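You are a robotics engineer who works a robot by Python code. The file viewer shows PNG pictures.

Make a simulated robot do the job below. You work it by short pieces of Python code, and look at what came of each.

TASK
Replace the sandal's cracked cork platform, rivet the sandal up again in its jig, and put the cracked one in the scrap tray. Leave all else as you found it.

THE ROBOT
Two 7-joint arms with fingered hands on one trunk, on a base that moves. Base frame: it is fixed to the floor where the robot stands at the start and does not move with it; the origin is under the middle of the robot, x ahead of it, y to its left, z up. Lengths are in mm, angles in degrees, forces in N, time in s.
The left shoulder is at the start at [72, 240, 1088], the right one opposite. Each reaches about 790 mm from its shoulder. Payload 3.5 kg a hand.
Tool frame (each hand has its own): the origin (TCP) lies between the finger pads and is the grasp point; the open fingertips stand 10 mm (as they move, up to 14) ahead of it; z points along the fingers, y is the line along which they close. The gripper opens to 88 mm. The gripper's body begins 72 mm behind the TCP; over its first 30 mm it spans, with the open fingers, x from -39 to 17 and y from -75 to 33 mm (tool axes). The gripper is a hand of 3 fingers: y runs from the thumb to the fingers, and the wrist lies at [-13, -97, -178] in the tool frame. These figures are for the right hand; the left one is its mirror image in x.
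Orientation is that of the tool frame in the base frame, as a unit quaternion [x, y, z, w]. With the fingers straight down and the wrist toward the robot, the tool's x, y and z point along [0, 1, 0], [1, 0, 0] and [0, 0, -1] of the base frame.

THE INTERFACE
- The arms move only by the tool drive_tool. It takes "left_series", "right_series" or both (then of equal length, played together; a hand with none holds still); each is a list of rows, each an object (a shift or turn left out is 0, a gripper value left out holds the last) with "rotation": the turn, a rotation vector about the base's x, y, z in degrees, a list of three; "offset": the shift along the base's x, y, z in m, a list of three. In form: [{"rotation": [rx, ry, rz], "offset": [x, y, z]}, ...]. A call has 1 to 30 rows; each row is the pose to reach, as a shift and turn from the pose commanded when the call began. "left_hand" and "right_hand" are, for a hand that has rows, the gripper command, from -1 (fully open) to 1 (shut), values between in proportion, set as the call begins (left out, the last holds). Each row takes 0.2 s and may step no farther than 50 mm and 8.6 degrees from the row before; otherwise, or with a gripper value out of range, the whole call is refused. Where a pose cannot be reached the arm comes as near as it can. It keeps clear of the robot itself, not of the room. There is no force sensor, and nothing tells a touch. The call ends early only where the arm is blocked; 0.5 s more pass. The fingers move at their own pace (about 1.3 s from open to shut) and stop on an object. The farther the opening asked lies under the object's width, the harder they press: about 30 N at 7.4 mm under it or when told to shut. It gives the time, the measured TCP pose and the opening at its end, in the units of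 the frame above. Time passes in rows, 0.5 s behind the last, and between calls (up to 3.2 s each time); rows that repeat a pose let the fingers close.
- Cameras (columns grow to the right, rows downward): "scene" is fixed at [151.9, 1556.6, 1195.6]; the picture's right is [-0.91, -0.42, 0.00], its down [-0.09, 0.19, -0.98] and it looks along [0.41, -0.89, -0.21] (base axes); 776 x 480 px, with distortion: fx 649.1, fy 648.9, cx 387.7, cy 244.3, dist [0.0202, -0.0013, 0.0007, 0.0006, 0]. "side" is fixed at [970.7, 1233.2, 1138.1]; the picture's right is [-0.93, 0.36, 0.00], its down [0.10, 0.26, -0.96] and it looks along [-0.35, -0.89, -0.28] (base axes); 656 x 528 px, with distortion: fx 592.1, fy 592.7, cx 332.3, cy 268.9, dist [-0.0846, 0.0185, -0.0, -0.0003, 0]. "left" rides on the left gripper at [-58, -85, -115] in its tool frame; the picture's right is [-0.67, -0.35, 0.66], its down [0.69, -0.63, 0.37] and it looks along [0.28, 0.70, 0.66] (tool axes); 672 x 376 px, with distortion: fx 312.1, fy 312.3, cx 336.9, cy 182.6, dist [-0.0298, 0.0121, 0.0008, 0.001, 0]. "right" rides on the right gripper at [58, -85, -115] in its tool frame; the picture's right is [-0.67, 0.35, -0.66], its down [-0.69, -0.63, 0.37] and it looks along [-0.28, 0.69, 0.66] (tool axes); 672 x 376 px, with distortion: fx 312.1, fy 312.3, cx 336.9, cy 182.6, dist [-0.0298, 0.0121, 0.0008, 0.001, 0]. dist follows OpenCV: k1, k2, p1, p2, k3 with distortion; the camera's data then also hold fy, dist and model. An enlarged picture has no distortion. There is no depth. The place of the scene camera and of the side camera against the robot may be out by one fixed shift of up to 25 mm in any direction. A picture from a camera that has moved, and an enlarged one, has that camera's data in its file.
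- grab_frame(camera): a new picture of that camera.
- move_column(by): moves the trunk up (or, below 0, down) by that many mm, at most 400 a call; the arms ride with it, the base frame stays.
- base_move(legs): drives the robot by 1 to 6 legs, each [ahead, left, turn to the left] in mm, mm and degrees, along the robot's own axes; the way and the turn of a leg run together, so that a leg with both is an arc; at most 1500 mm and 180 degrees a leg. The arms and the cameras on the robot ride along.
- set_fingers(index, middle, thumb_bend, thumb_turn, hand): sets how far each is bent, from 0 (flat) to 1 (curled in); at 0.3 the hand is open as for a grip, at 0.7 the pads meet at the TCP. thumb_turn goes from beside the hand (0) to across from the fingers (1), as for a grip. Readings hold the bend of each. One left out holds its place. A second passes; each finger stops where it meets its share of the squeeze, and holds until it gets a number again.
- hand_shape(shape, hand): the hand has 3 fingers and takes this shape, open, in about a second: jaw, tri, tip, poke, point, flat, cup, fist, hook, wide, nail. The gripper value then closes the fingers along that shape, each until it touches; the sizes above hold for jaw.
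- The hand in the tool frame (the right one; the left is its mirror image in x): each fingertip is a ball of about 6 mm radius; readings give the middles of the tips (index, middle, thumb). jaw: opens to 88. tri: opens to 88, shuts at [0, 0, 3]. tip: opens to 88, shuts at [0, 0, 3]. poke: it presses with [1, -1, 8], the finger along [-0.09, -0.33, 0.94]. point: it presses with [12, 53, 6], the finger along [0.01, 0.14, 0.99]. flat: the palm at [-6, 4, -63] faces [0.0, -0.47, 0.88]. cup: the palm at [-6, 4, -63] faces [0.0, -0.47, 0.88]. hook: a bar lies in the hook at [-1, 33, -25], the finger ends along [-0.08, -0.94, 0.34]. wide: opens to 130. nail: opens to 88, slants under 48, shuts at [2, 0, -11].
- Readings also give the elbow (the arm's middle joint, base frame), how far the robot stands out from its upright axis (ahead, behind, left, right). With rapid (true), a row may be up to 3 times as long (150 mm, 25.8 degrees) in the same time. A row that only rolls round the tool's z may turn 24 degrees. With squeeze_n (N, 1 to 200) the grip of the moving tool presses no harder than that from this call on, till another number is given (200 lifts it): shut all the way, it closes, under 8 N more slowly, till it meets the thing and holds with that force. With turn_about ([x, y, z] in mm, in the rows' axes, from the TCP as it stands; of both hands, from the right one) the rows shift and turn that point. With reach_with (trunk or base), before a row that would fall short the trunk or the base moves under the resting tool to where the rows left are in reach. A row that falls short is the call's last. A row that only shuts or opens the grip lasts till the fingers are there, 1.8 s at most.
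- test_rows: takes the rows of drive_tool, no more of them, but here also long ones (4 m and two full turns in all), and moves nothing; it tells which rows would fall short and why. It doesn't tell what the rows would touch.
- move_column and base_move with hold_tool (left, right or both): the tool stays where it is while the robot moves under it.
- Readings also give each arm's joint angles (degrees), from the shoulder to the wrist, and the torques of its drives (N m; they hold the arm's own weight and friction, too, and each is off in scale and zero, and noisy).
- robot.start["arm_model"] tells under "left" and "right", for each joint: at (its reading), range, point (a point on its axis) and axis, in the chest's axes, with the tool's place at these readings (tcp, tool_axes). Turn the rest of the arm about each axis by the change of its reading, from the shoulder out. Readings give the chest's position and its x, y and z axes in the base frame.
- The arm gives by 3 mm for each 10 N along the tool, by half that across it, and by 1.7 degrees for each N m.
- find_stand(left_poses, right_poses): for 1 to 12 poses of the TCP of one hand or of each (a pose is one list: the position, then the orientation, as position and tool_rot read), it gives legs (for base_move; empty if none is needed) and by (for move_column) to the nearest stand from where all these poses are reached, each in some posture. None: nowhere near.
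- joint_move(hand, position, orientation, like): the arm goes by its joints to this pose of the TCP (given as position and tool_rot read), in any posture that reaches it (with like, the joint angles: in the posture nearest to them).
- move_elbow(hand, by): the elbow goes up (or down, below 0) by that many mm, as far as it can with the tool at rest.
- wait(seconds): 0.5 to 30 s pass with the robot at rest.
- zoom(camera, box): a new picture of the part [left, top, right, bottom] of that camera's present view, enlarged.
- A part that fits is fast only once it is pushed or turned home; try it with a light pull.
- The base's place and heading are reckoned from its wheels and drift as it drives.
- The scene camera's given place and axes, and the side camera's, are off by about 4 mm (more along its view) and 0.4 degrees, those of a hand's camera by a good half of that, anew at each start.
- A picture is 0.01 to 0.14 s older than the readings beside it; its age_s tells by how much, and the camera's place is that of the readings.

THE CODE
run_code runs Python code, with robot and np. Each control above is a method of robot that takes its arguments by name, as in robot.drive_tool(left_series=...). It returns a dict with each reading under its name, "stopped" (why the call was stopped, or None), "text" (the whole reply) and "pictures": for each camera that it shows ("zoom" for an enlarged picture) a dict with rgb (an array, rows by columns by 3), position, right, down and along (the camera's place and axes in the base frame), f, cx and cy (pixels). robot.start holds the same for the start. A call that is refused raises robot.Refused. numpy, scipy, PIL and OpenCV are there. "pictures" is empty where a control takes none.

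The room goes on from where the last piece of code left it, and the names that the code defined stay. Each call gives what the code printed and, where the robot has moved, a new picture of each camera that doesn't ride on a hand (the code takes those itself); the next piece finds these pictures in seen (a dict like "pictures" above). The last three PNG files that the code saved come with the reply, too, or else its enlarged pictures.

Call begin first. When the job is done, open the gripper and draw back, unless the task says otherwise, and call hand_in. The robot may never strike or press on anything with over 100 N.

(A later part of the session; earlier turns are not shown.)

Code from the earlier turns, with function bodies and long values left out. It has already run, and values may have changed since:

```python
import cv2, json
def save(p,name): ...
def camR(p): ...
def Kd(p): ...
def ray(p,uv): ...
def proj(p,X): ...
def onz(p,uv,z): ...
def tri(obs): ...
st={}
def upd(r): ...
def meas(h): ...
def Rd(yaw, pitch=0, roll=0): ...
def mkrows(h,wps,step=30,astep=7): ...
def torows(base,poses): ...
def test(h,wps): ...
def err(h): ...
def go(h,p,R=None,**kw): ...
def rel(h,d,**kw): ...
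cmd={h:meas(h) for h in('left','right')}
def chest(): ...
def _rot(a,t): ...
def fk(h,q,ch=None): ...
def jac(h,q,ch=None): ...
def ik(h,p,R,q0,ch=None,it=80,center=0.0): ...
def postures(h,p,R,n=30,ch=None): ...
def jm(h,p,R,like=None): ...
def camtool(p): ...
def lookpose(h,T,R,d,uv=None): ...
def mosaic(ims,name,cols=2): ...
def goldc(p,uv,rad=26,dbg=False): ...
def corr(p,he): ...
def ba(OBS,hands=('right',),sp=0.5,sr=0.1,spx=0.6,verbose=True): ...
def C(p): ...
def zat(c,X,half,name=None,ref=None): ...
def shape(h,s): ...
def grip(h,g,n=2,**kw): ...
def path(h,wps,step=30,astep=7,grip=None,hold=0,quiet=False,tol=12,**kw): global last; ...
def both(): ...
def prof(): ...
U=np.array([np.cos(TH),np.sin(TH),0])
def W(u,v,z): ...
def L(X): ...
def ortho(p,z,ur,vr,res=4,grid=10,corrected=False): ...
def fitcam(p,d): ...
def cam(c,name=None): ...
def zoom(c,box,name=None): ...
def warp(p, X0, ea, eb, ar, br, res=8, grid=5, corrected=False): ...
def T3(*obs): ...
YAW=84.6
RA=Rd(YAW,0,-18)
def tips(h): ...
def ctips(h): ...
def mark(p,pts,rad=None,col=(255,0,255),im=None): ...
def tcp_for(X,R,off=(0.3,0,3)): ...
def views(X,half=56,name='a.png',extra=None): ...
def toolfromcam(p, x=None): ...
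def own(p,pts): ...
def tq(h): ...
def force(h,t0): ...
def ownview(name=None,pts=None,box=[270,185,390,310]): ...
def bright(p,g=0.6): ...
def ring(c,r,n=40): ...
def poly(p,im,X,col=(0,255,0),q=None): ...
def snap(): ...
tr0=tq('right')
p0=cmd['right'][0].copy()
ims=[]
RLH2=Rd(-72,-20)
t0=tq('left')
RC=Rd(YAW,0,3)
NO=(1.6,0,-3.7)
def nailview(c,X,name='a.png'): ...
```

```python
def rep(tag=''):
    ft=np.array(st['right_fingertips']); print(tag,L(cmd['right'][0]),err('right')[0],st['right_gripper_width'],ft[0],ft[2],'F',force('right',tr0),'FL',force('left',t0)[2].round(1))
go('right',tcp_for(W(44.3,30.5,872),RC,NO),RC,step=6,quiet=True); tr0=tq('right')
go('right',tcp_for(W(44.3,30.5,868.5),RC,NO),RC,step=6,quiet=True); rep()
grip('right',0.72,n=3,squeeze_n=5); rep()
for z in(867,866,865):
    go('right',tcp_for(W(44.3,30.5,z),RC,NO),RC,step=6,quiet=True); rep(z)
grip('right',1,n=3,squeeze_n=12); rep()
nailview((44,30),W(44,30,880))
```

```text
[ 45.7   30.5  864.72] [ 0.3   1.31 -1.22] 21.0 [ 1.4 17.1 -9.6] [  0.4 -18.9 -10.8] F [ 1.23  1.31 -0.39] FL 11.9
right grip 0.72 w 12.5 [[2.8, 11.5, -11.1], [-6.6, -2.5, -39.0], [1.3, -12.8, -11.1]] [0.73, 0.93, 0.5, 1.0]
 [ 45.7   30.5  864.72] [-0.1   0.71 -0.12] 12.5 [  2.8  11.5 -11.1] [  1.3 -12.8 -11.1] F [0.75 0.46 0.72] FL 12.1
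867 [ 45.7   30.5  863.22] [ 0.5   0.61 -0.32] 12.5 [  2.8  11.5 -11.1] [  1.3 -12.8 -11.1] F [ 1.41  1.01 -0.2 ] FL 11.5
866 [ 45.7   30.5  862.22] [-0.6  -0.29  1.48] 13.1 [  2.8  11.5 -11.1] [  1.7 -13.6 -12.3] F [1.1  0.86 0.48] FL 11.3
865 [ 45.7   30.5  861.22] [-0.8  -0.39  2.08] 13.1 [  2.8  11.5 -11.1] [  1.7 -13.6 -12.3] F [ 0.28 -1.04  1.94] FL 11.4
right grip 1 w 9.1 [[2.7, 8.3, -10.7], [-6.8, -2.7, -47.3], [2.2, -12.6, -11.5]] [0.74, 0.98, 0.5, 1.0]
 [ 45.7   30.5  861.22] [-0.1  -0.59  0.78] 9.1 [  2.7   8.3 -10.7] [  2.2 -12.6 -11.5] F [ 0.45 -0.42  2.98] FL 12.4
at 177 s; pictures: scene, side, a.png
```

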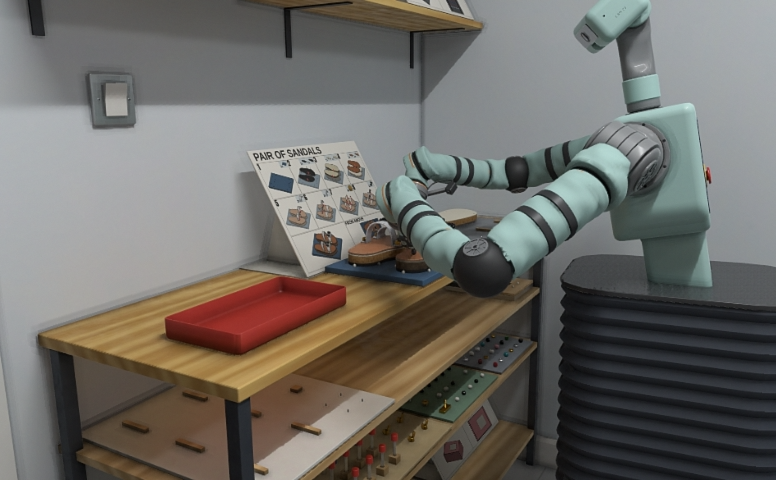

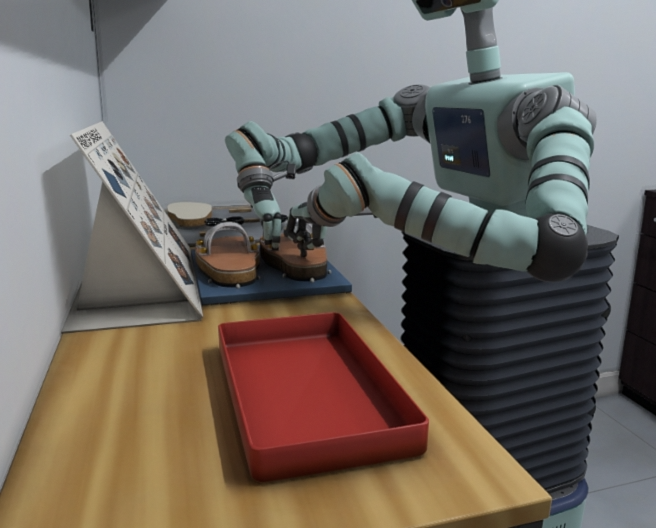

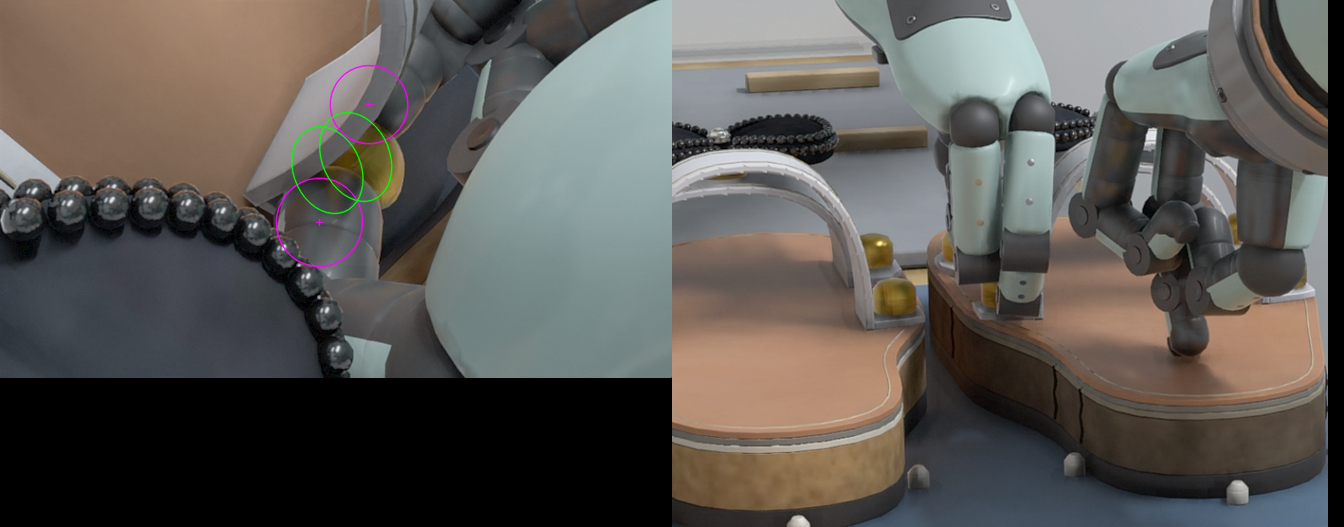

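```python
for dz in (2,1.5,1.5,1.5,1.5,1.5):
    rel('right',(0,0,dz),quiet=True); rep()
    ft=np.array(st['right_fingertips'])
    if ft[0,1]-ft[2,1]<15: break
nailview((44,30),W(44,30,880))
```

```text
[ 45.7   30.5  863.22] [-1.7   1.31 -1.12] 8.0 [  3.2   9.7 -10.6] [  2.2 -12.6 -11.5] F [-0.7   2.44 -1.56] FL 11.8
 [ 45.7   30.5  864.72] [-0.4   0.51 -1.52] 6.8 [ 2.8  8.9 -9.8] [  3.  -10.9 -11. ] F [ 2.57  1.45 -3.67] FL 12.3
 [ 45.7   30.5  866.22] [ 0.7  -0.19 -2.72] 6.0 [  3.3   9.9 -10. ] [  2.3 -11.2 -11.2] F [ 1.76  0.65 -6.11] FL 12.0
 [ 45.7   30.5  867.72] [ 0.3   1.11 -1.32] 5.9 [ 3.2 10.6 -8.8] [  2.3 -11.2 -11.2] F [ 1.03  1.59 -5.29] FL 11.3
 [ 45.7   30.5  869.22] [-0.9   1.91 -0.52] 5.2 [ 5.   9.6 -9.7] [  2.3 -11.2 -11.2] F [ 2.55  1.69 -3.63] FL 12.1
 [ 45.7   30.5  870.72] [-1.1   2.01 -1.52] 5.0 [ 5.   9.6 -9.7] [  1.8 -10.4 -10. ] F [ 2.07  2.31 -6.62] FL 12.7
at 181 s; pictures: scene, side, a.png
```

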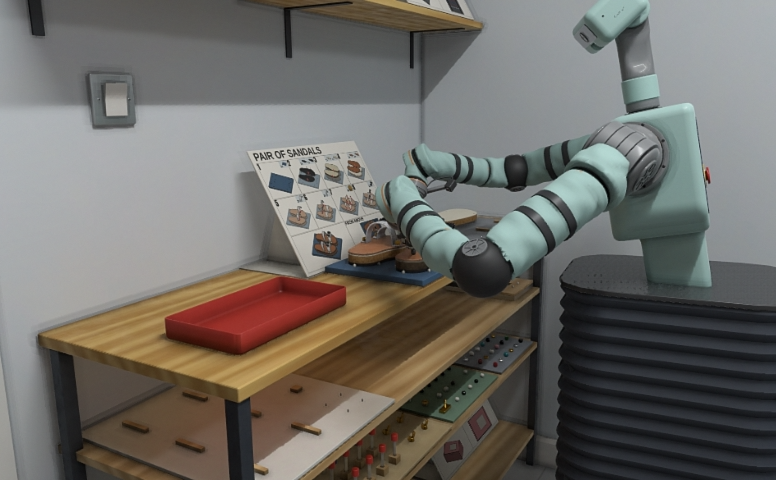

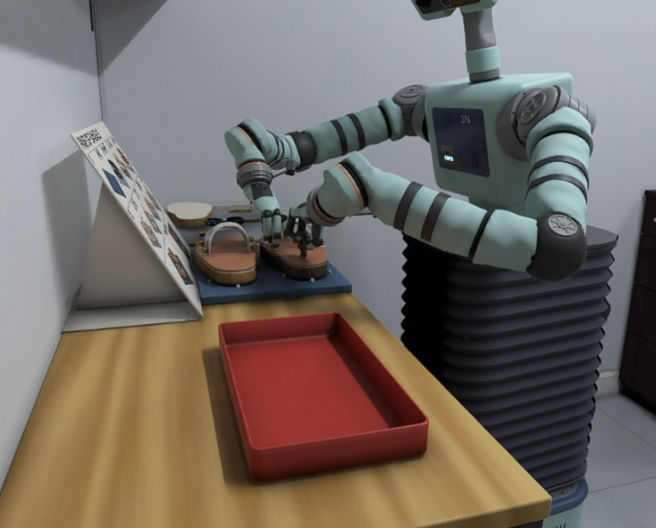

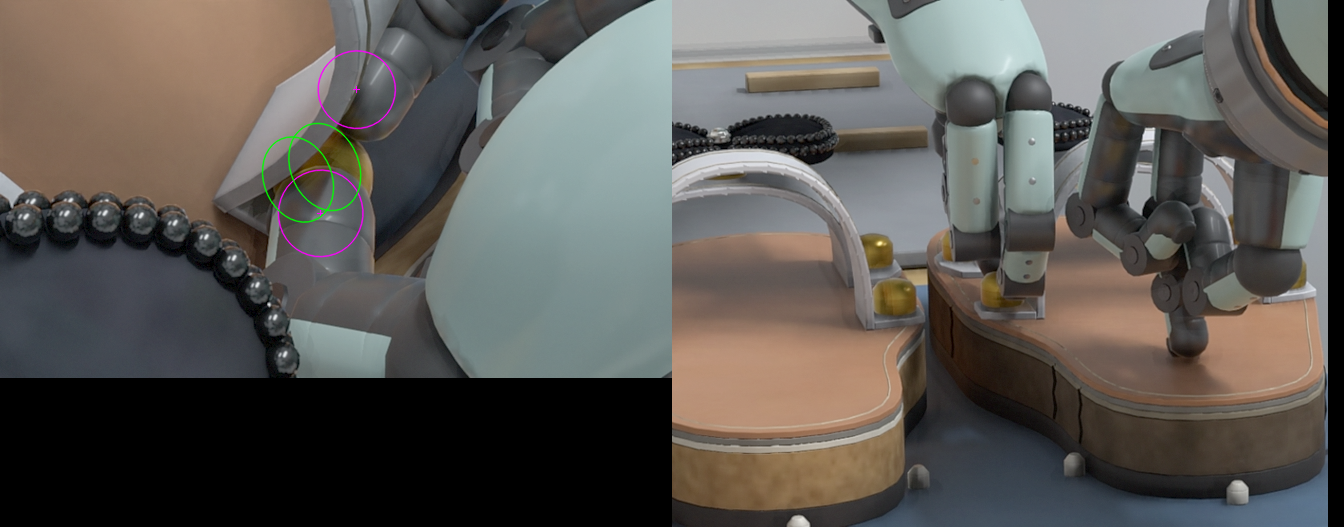

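```python
grip('right',0.6,n=3); 
go('right',tcp_for(W(45.3,31.2,872),RC,NO),RC,step=6,quiet=True)
go('right',tcp_for(W(45.3,31.2,868.5),RC,NO),RC,step=6,quiet=True);  tr0=tq('right')
grip('right',0.72,n=2,squeeze_n=5)
go('right',tcp_for(W(45.3,31.2,865),RC,NO),RC,step=2,quiet=True); rep()
grip('right',1,n=3,squeeze_n=30); rep()
for dz in (2,2,2,2,2):
    rel('right',(0,0,dz),quiet=True); rep()
    ft=np.array(st['right_fingertips'])
    if ft[0,1]-ft[2,1]<15: break
nailview((44,30),W(44,30,880))
```

```text
right grip 0.6 w 17.9 [[1.9, 15.5, -9.5], [-7.2, -2.8, -40.1], [2.0, -16.6, -10.5]] [0.71, 0.93, 0.5, 1.0]
right grip 0.72 w 11.7 [[2.4, 11.8, -10.9], [-7.1, -3.1, -40.9], [1.5, -12.8, -10.4]] [0.73, 0.94, 0.5, 1.0]
 [ 46.7   31.2  861.22] [-0.36  0.6   0.28] 13.5 [  2.4  11.8 -10.9] [  0.9 -13.8 -11.6] F [ 0.82 -0.43  2.72] FL 11.8
right grip 1 w 7.4 [[3.4, 8.5, -10.8], [-7.0, -3.8, -43.9], [2.7, -12.2, -12.6]] [0.74, 0.96, 0.5, 1.0]
 [ 46.7   31.2  861.22] [-0.16  0.6   0.18] 7.4 [  3.4   8.5 -10.8] [  2.7 -12.2 -12.6] F [ 1.21 -0.75  2.45] FL 12.2
 [ 46.7   31.2  863.22] [-0.16  0.5  -1.62] 6.7 [  2.7   8.4 -10.3] [  2.7 -12.2 -12.6] F [ 2.11 -0.13  0.68] FL 10.6
 [ 46.7   31.2  865.22] [-0.06  0.5  -3.32] 5.8 [  2.7   8.4 -10.3] [  2.  -11.8 -11.3] F [-1.46 -2.87 -2.82] FL 11.0
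 [ 46.7   31.2  867.22] [-1.16  0.5  -3.02] 4.6 [  2.7   8.4 -10.3] [  2.  -11.8 -11.3] F [ 0.62 -0.79 -6.44] FL 11.3
 [ 46.7   31.2  869.22] [-1.06  0.   -3.12] 4.5 [  2.7   8.4 -10.3] [  2.  -11.8 -11.3] F [-0.24 -1.35 -7.53] FL 14.7
 [ 46.7   31.2  871.22] [1.84 1.2  1.08] 1.0 [  4.3   2.  -13.2] [  1.3  -5.3 -14. ] F [ 4.35 -1.65 -0.56] FL 11.5
at 190 s; pictures: scene, side, a.png
```

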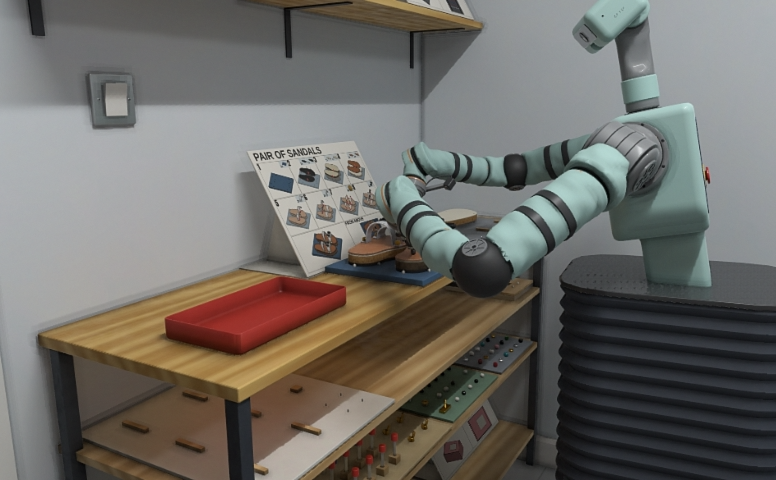

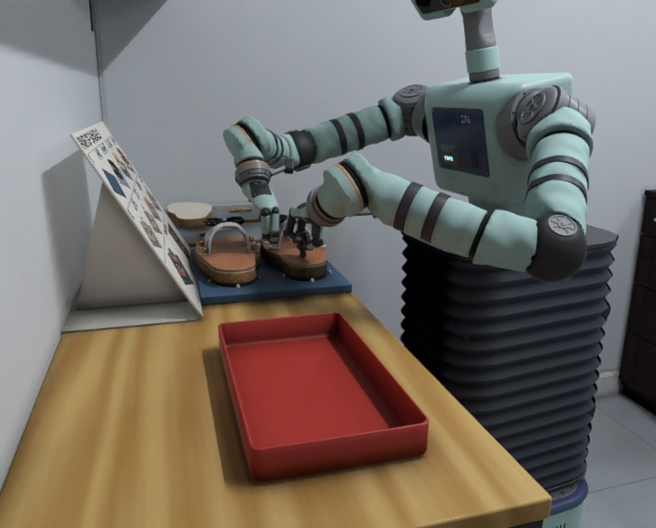

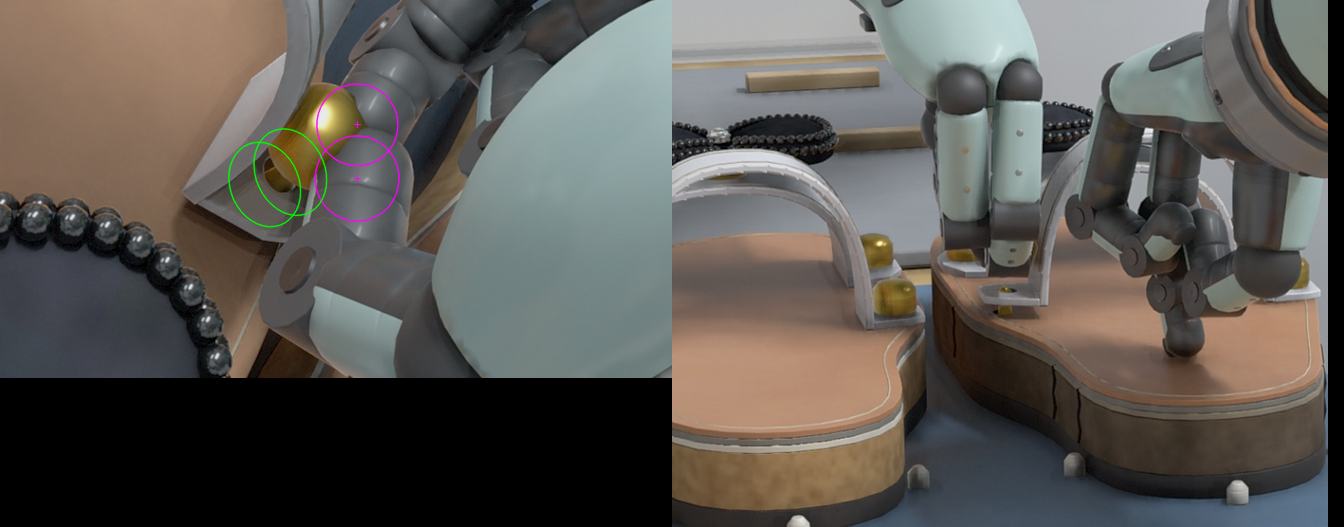

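```python
a=zoom('right',[275,205,387,270]); s=zat('side',W(44,30,880),55); l=zat('left',W(40,30,880),70); sc=zat('scene',W(44,30,880),65)
mosaic([cv2.resize(bright(a),None,fx=1.6,fy=1.6,interpolation=cv2.INTER_CUBIC),cv2.resize(bright(s)[150:380,200:500],None,fx=3.5,fy=3.5,interpolation=cv2.INTER_CUBIC)],'a.png',cols=1)
mosaic([bright(l),bright(sc)],'b.png')
```

```text
at 190 s; pictures: a.png, b.png
```

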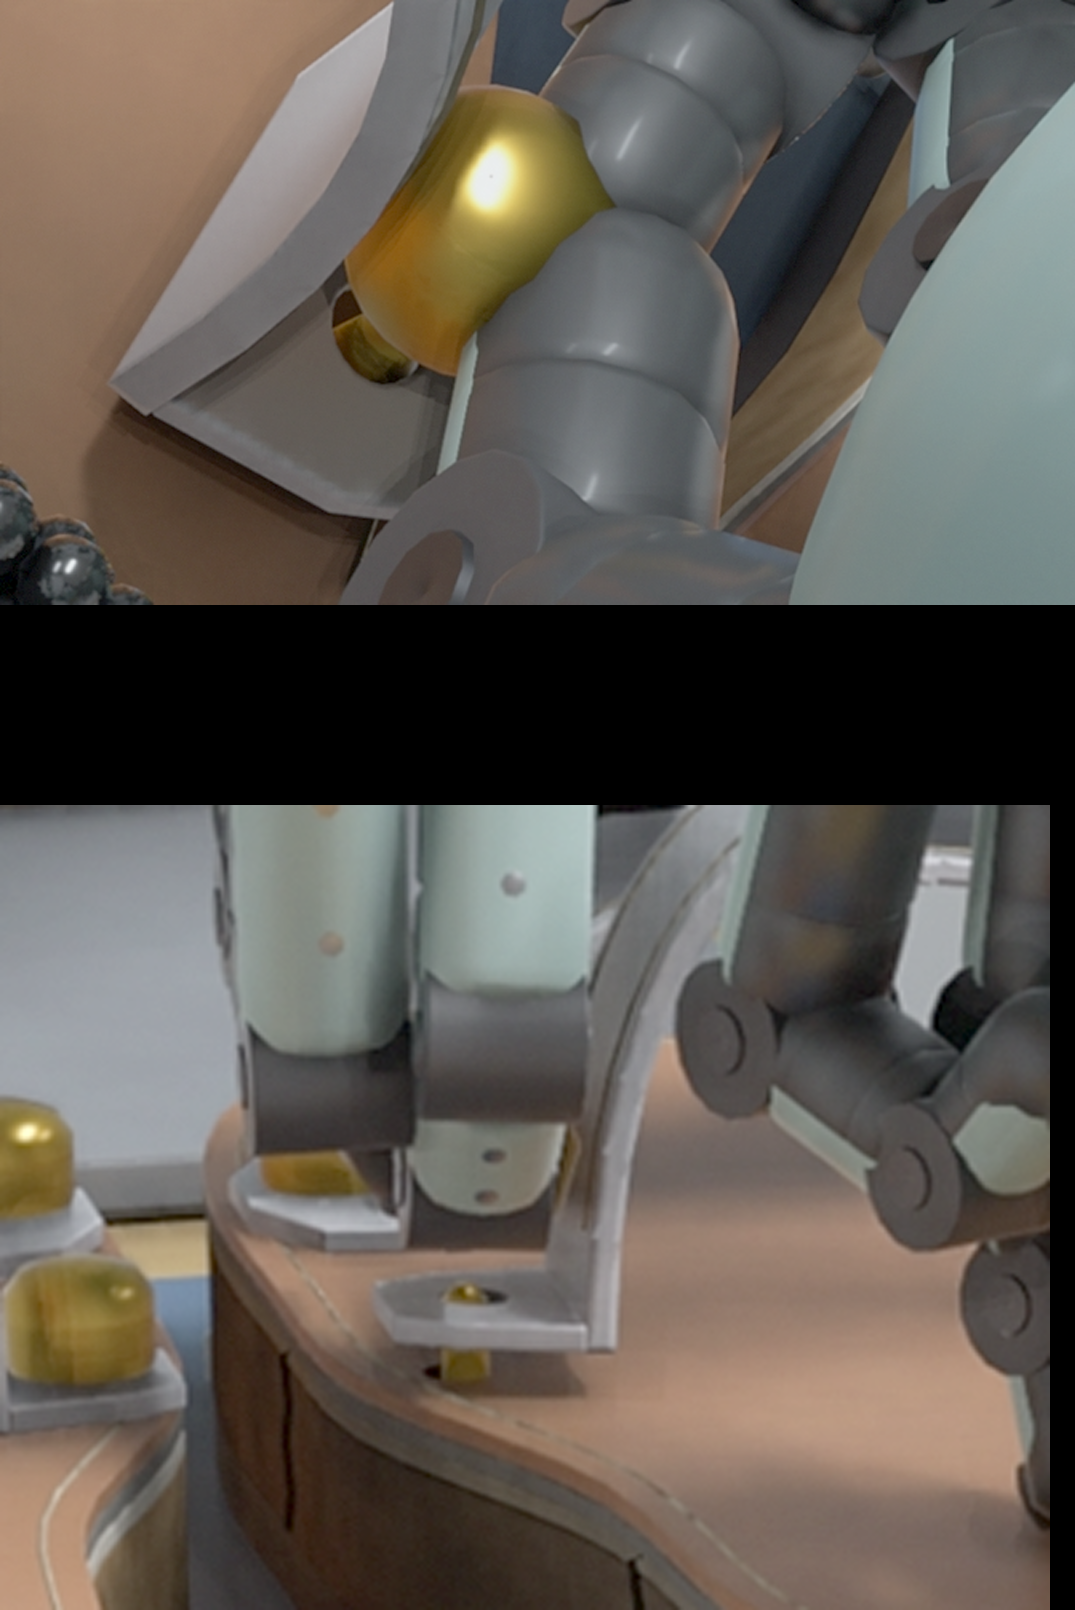

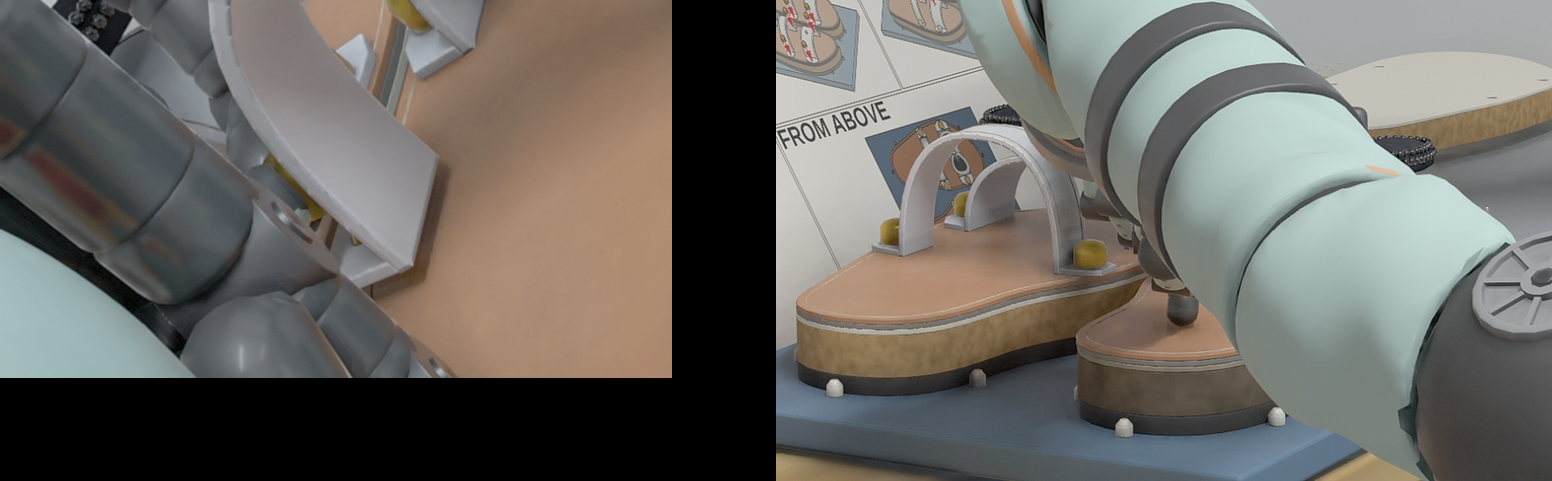

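```python
def close2(name='a.png',X=None):
    X=W(44,30,878) if X is None else X
    a=zoom('right',[275,205,387,280]); s=zat('side',X,55)
    mosaic([bright(a),cv2.resize(bright(s)[170:360,220:470],None,fx=2,fy=2,interpolation=cv2.INTER_CUBIC)],name); 
    return [bright(a),cv2.resize(bright(s)[170:360,220:470],None,fx=2,fy=2,interpolation=cv2.INTER_CUBIC)]
ims=[]
for dz in(-2.5,-2.5,-1.5):
    rel('right',(0,0,dz),step=1.3,quiet=True); rep(); ims+=close2()
mosaic(ims,'a.png')
```

```text
[ 46.7   31.2  868.72] [3.54 1.   2.68] 0.0 [  4.3   1.  -11.7] [  0.7  -1.5 -11.9] F [ 5.98 -0.59  3.53] FL 12.5
 [ 46.7   31.2  866.22] [1.64 0.9  2.18] 0.0 [  4.3   1.  -11.7] [ -0.1  -0.7 -12.1] F [7.29 0.73 2.16] FL 11.7
 [ 46.7   31.2  864.72] [2.04 1.1  2.18] 0.0 [  4.3   1.  -11.7] [ -0.1  -0.7 -12.1] F [6.41 0.24 3.12] FL 13.0
at 192 s; pictures: scene, side, a.png
```

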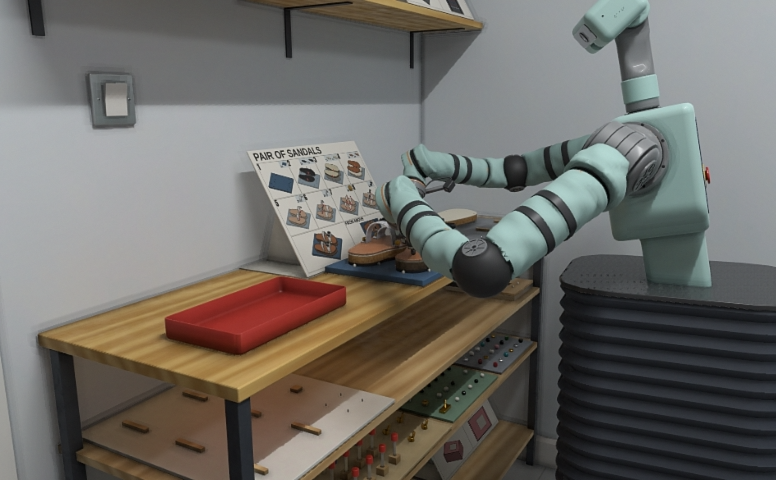

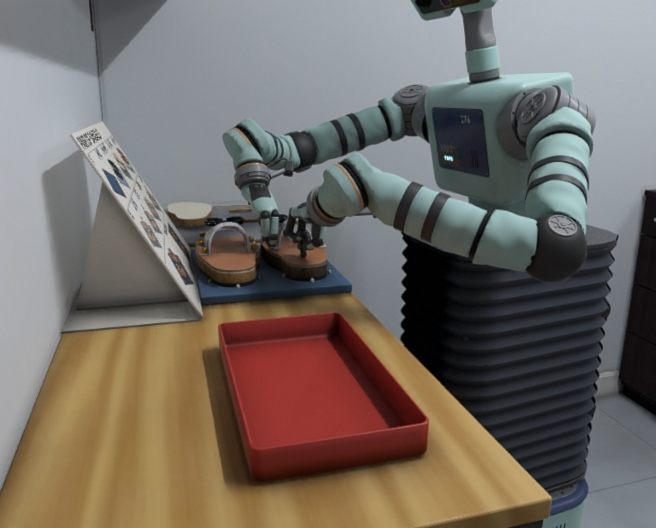

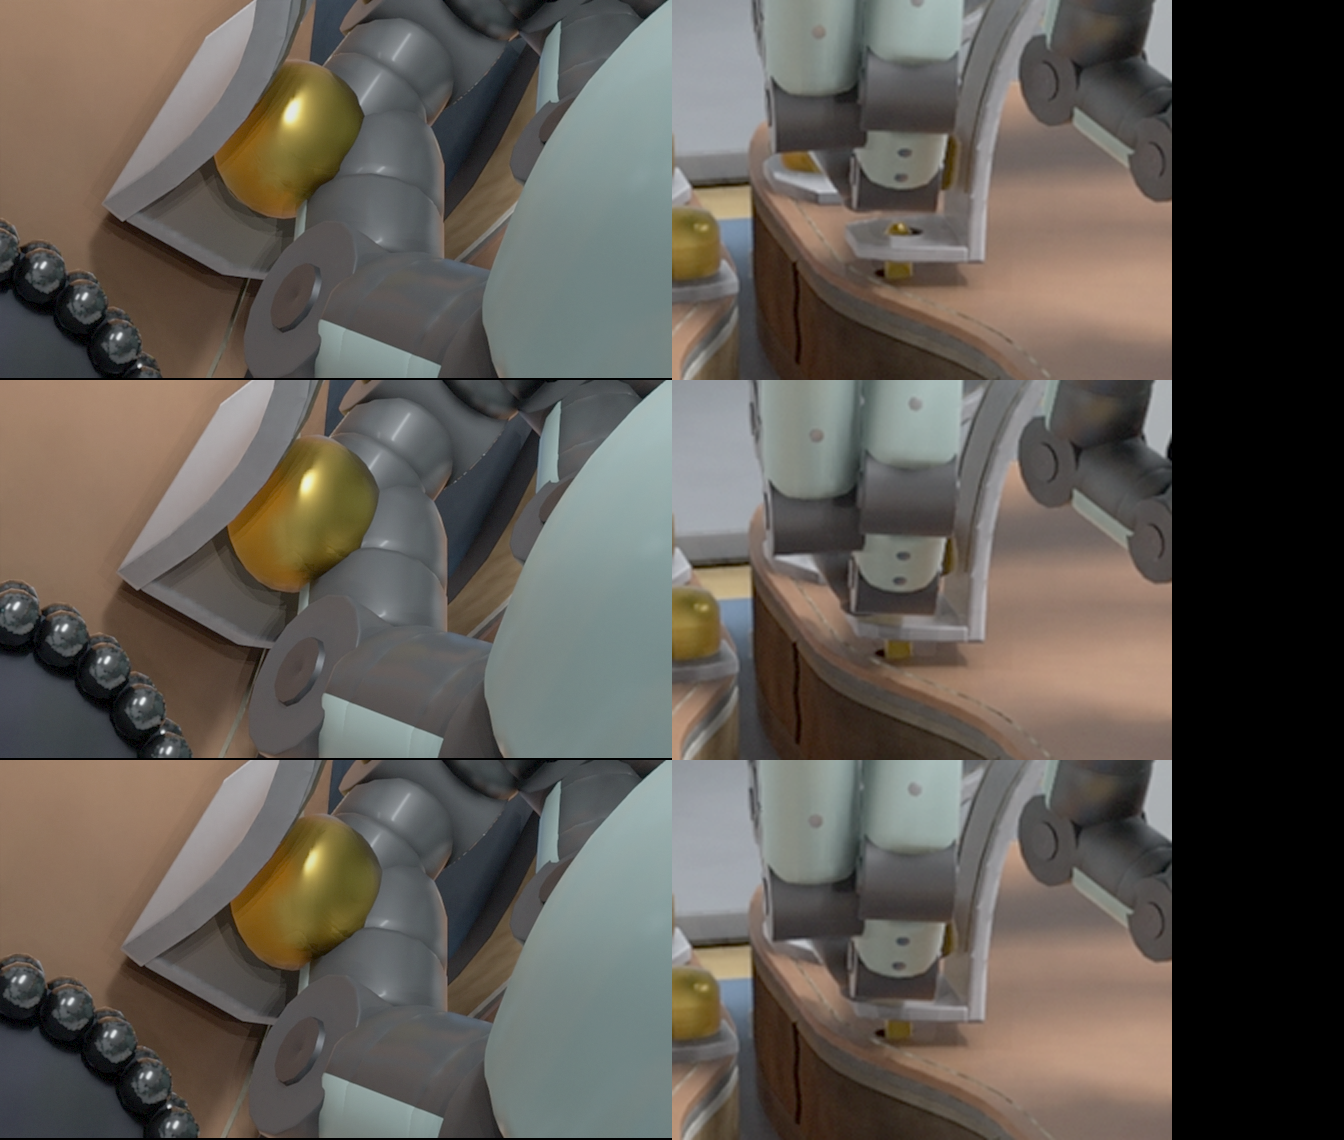

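```python
ims=[]
grip('right',1,n=3,squeeze_n=8); rep(); ims+=close2()
grip('right',1,n=3,squeeze_n=3); rep(); ims+=close2()
mosaic(ims,'a.png')
```

```text
right grip 1 w 0.0 [[4.3, 1.0, -11.7], [-7.2, -1.7, -49.4], [-0.1, -1.1, -11.0]] [0.77, 1.0, 0.6, 1.0]
 [ 46.7   31.2  864.72] [2.04 1.2  2.38] 0.0 [  4.3   1.  -11.7] [ -0.1  -1.1 -11. ] F [6.48 0.56 3.37] FL 11.8
right grip 1 w 0.0 [[4.4, 0.0, -11.1], [-6.5, -1.4, -46.9], [2.5, -0.6, -12.0]] [0.77, 0.98, 0.6, 1.0]
 [ 46.7   31.2  864.72] [3.64 2.   2.98] 0.0 [  4.4   0.  -11.1] [  2.5  -0.6 -12. ] F [7.97 0.19 1.98] FL 11.6
at 194 s; pictures: scene, side, a.png
```

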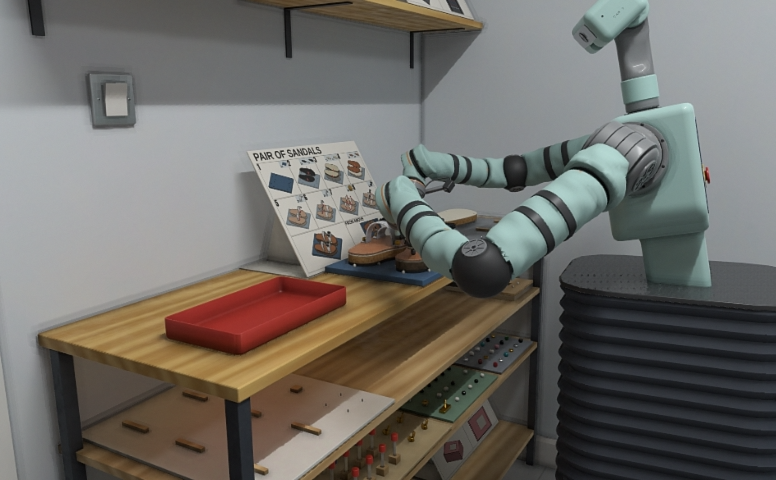

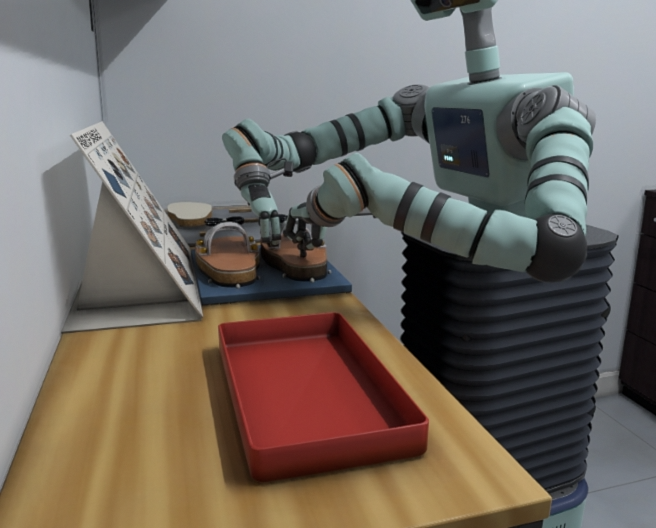

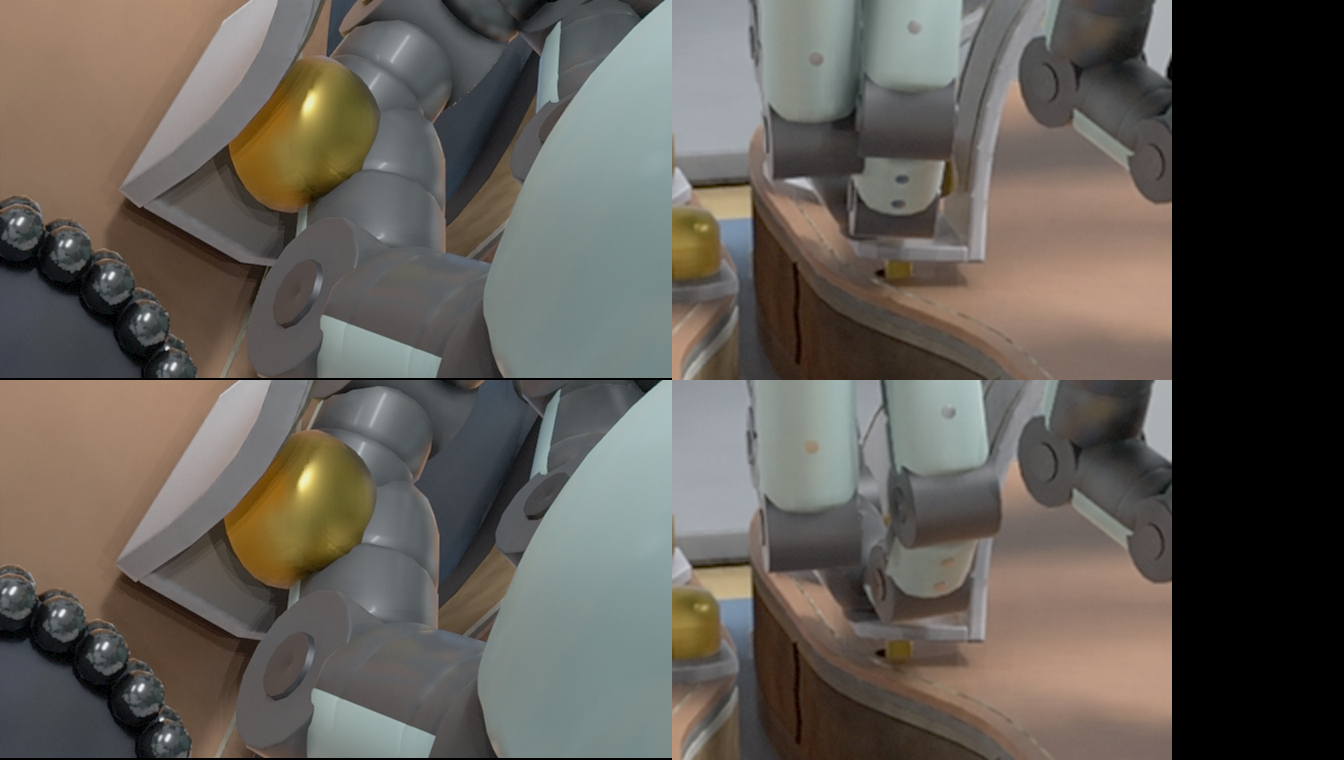

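```python
ims=[]
rel('right',1.5*U,quiet=True); rep(); ims+=close2()
p0=cmd['right'][0].copy()
path('right',[(p0-1.5*U,None),(p0-3*U,None)],grip=0.7,hold=2,squeeze_n=5,quiet=True); rep(); ims+=close2()
mosaic(ims,'a.png')
```

```text
[ 48.2   31.2  864.72] [0.55 1.54 3.58] 0.0 [  4.    1.  -11.3] [  0.   -1.  -12.2] F [ 3.24 -1.46  3.25] FL 11.6
 [ 45.2   31.2  864.72] [2.53 1.16 2.88] 0.0 [  3.9   2.4 -13.1] [ -0.2  -1.1 -14.1] F [ 6.44 -0.21  2.37] FL 11.8
at 196 s; pictures: scene, side, a.png
```

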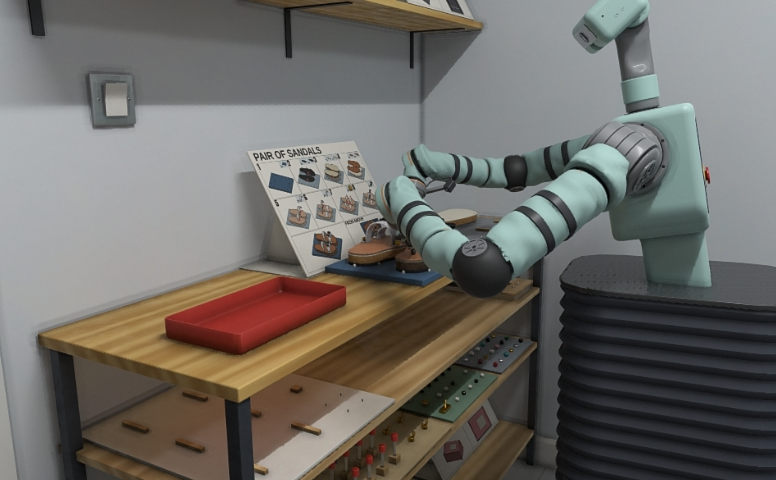

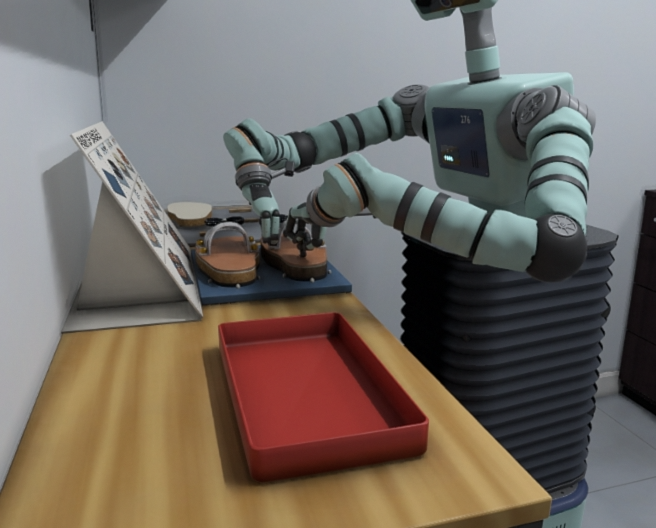

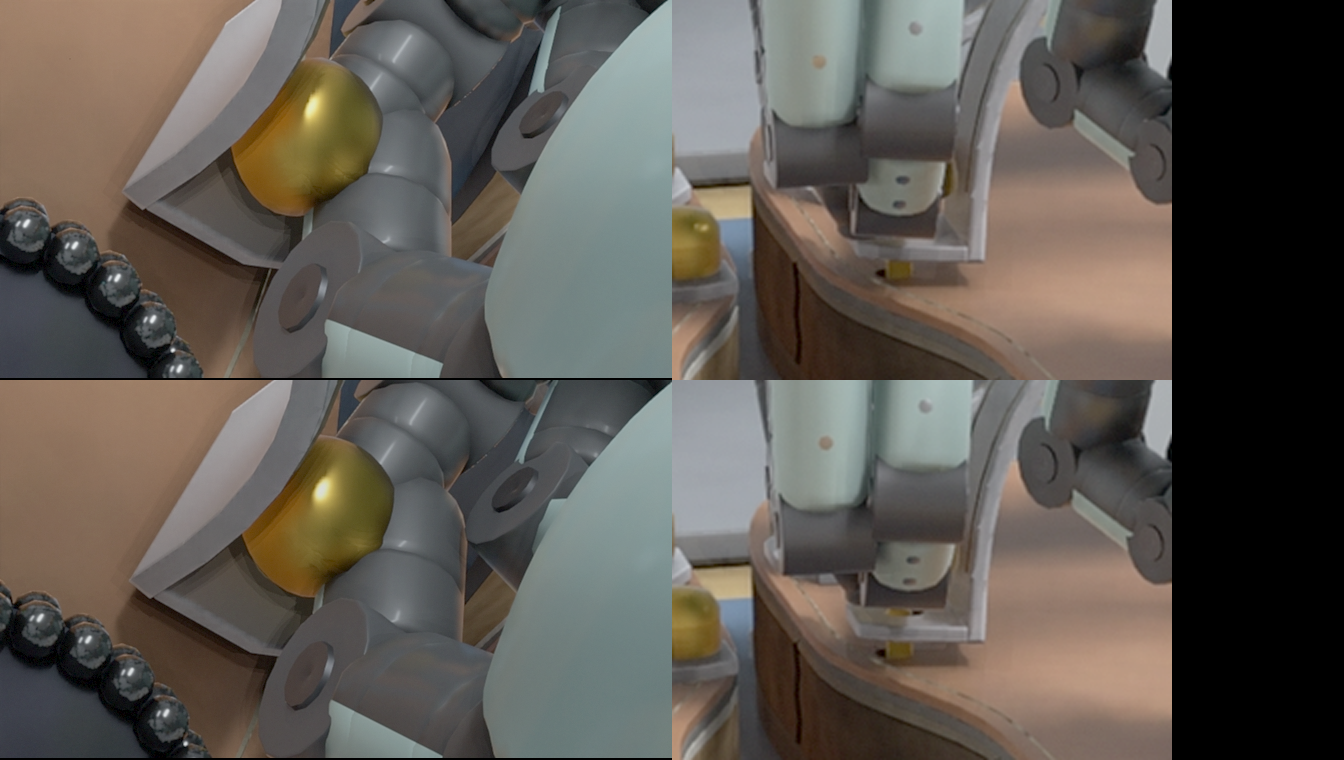

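```python
ims=[]
rel('right',1.0*U,quiet=True); rep()
grip('right',0.7,n=4,squeeze_n=30); rep(); ims+=close2()
mosaic(ims,'a.png')
```

```text
[ 46.2   31.2  864.72] [1.74 1.56 2.78] 0.0 [  3.9   2.4 -13.1] [ -0.2  -1.1 -14.1] F [5.33 0.23 2.26] FL 12.9
right grip 0.7 w 0.0 [[3.9, 2.4, -13.1], [-6.8, -4.2, -39.7], [-0.2, -1.1, -14.1]] [0.77, 0.93, 0.97, 1.0]
 [ 46.2   31.2  864.72] [1.64 1.26 2.58] 0.0 [  3.9   2.4 -13.1] [ -0.2  -1.1 -14.1] F [ 5.31 -0.6   2.3 ] FL 11.9
at 201 s; pictures: scene, side, a.png
```

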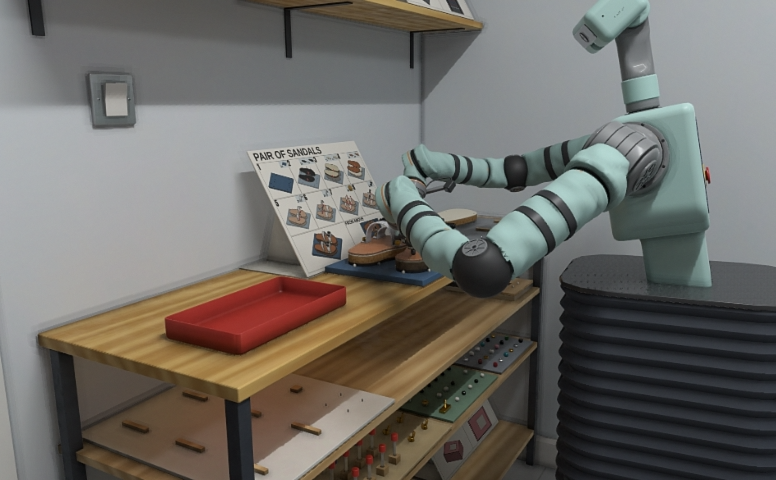

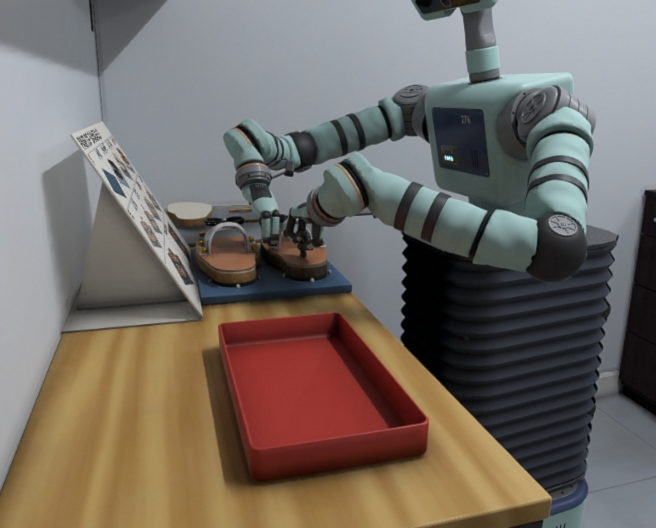

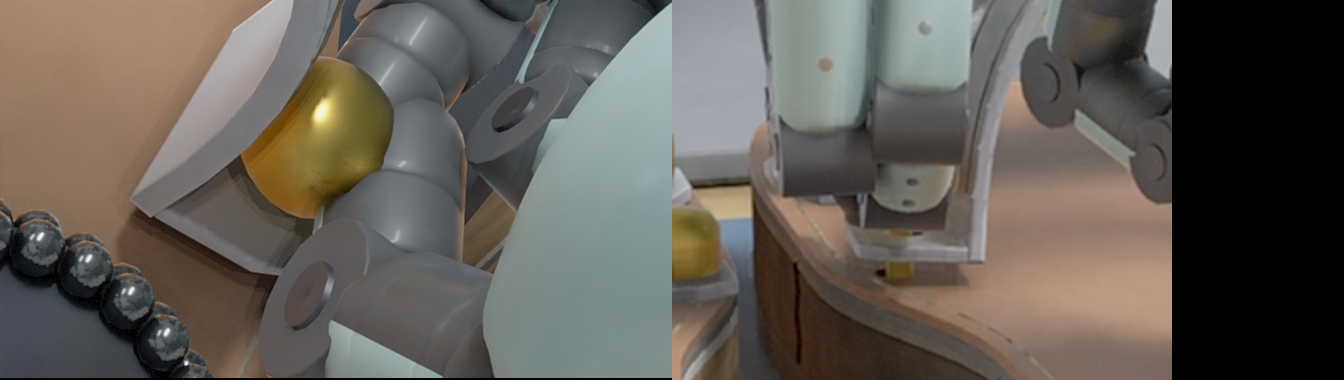

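```python
ims=[]
for i in range(3):
    rel('right',1.2*U+[0,0,0.4],quiet=True); rep(); ims+=close2()
mosaic(ims,'a.png')
```

```text
[ 47.4   31.2  865.12] [0.34 1.27 1.88] 0.0 [  3.9   2.4 -13.1] [ -0.2  -1.1 -14.1] F [ 3.83 -1.03  1.96] FL 11.7
 [ 48.6   31.2  865.52] [0.15 1.08 1.88] 0.0 [  3.9   2.4 -13.1] [ -0.2  -1.1 -14.1] F [ 2.27 -0.03  1.25] FL 11.8
 [ 49.8   31.2  865.92] [-0.25  0.29 -0.52] 0.0 [  3.9   2.4 -13.1] [ -0.2  -1.1 -14.1] F [ 1.6   0.85 -0.17] FL 11.1
at 208 s; pictures: scene, side, a.png
```

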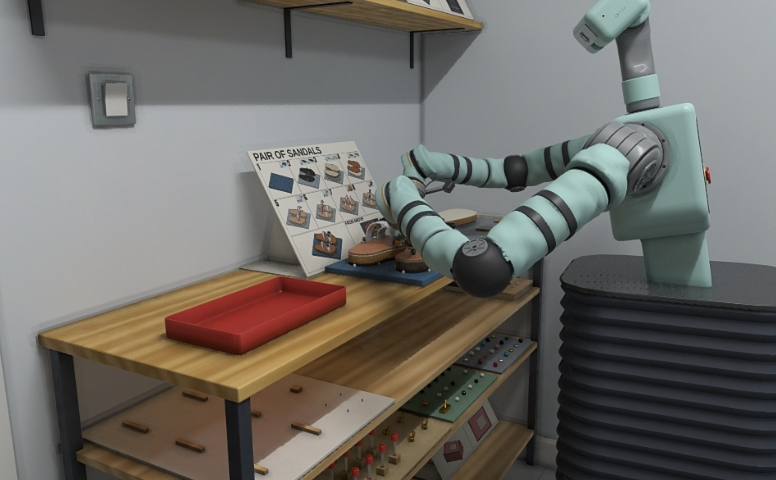

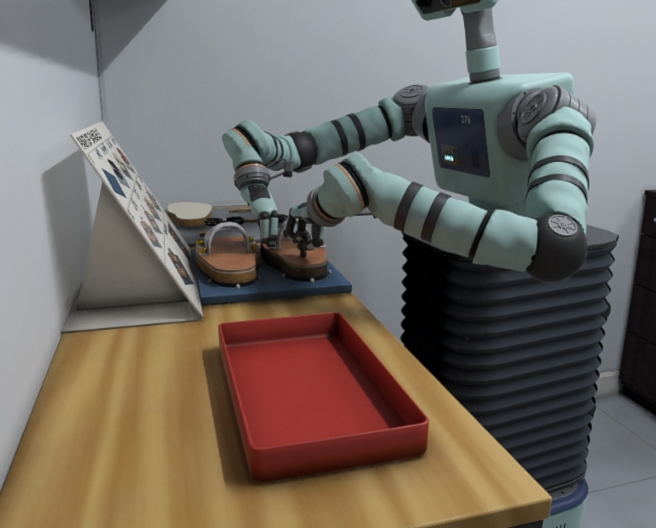

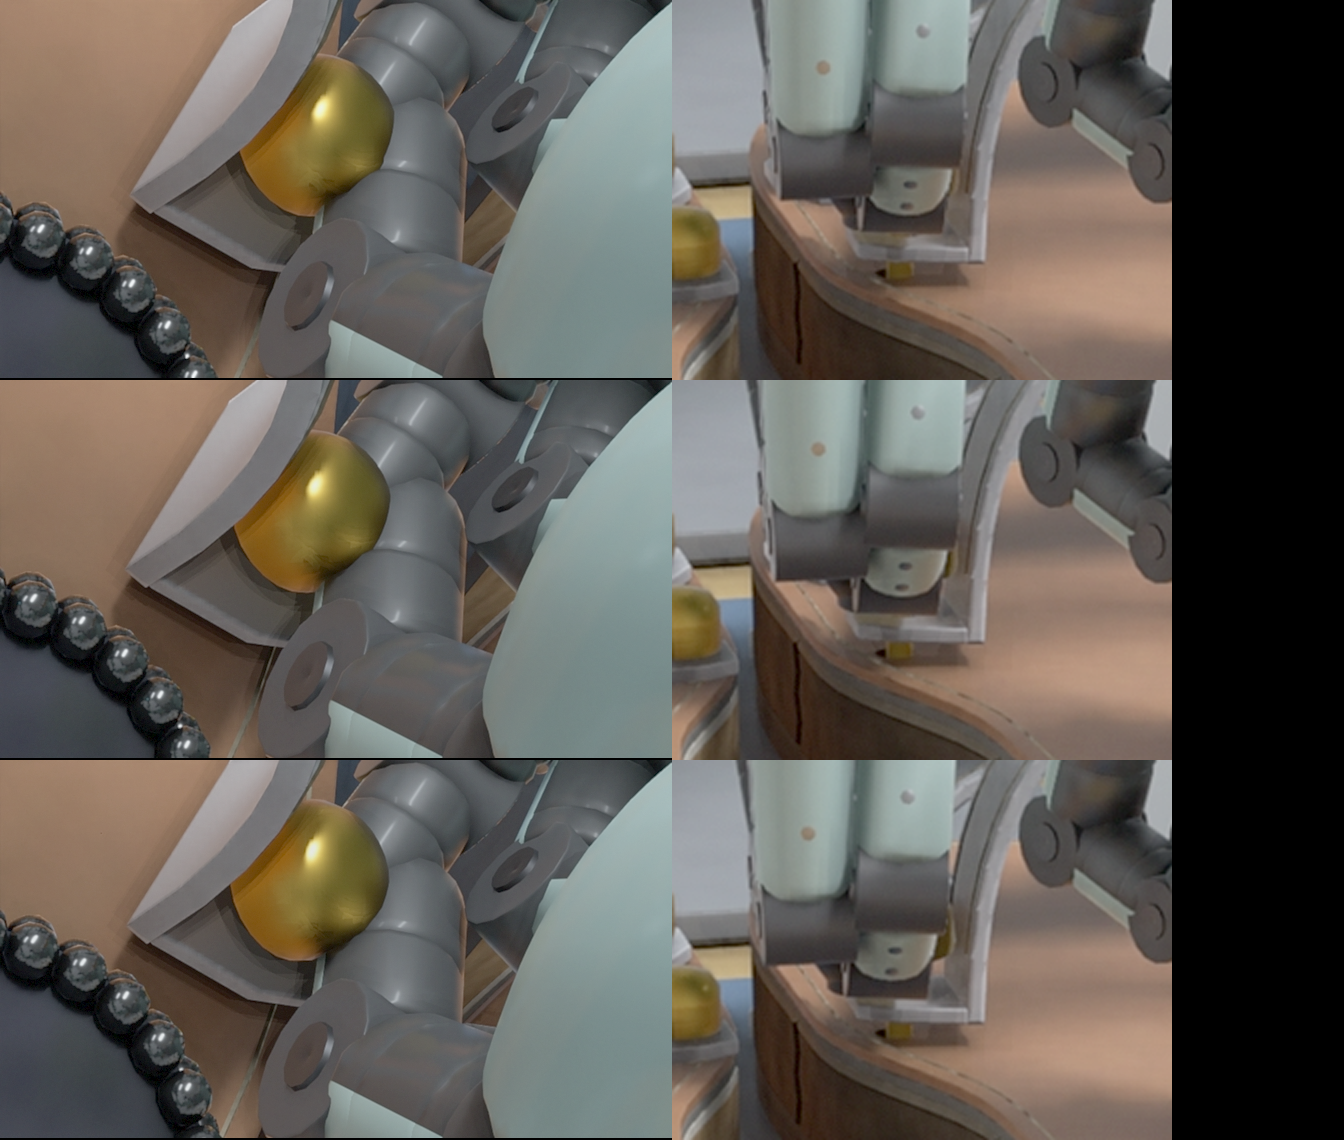

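```python
ims=[]
for d in (1.2*U+[0,0,0.5],1.2*U+[0,0,1.5]):
    rel('right',d,quiet=True); rep(); ims+=close2()
mosaic(ims,'a.png')
```

```text
[ 51.    31.2  866.42] [ 0.26  0.61 -0.42] 0.0 [  3.9   2.4 -13.1] [ -0.2  -1.1 -14.1] F [-0.65 -1.88  0.34] FL 12.0
 [ 52.2   31.2  867.92] [-0.43  0.72 -1.22] 0.0 [  3.9   2.4 -13.1] [ -1.6  -2.7 -13.9] F [-0.6  -1.65  0.64] FL 11.1
at 213 s; pictures: scene, side, a.png
```

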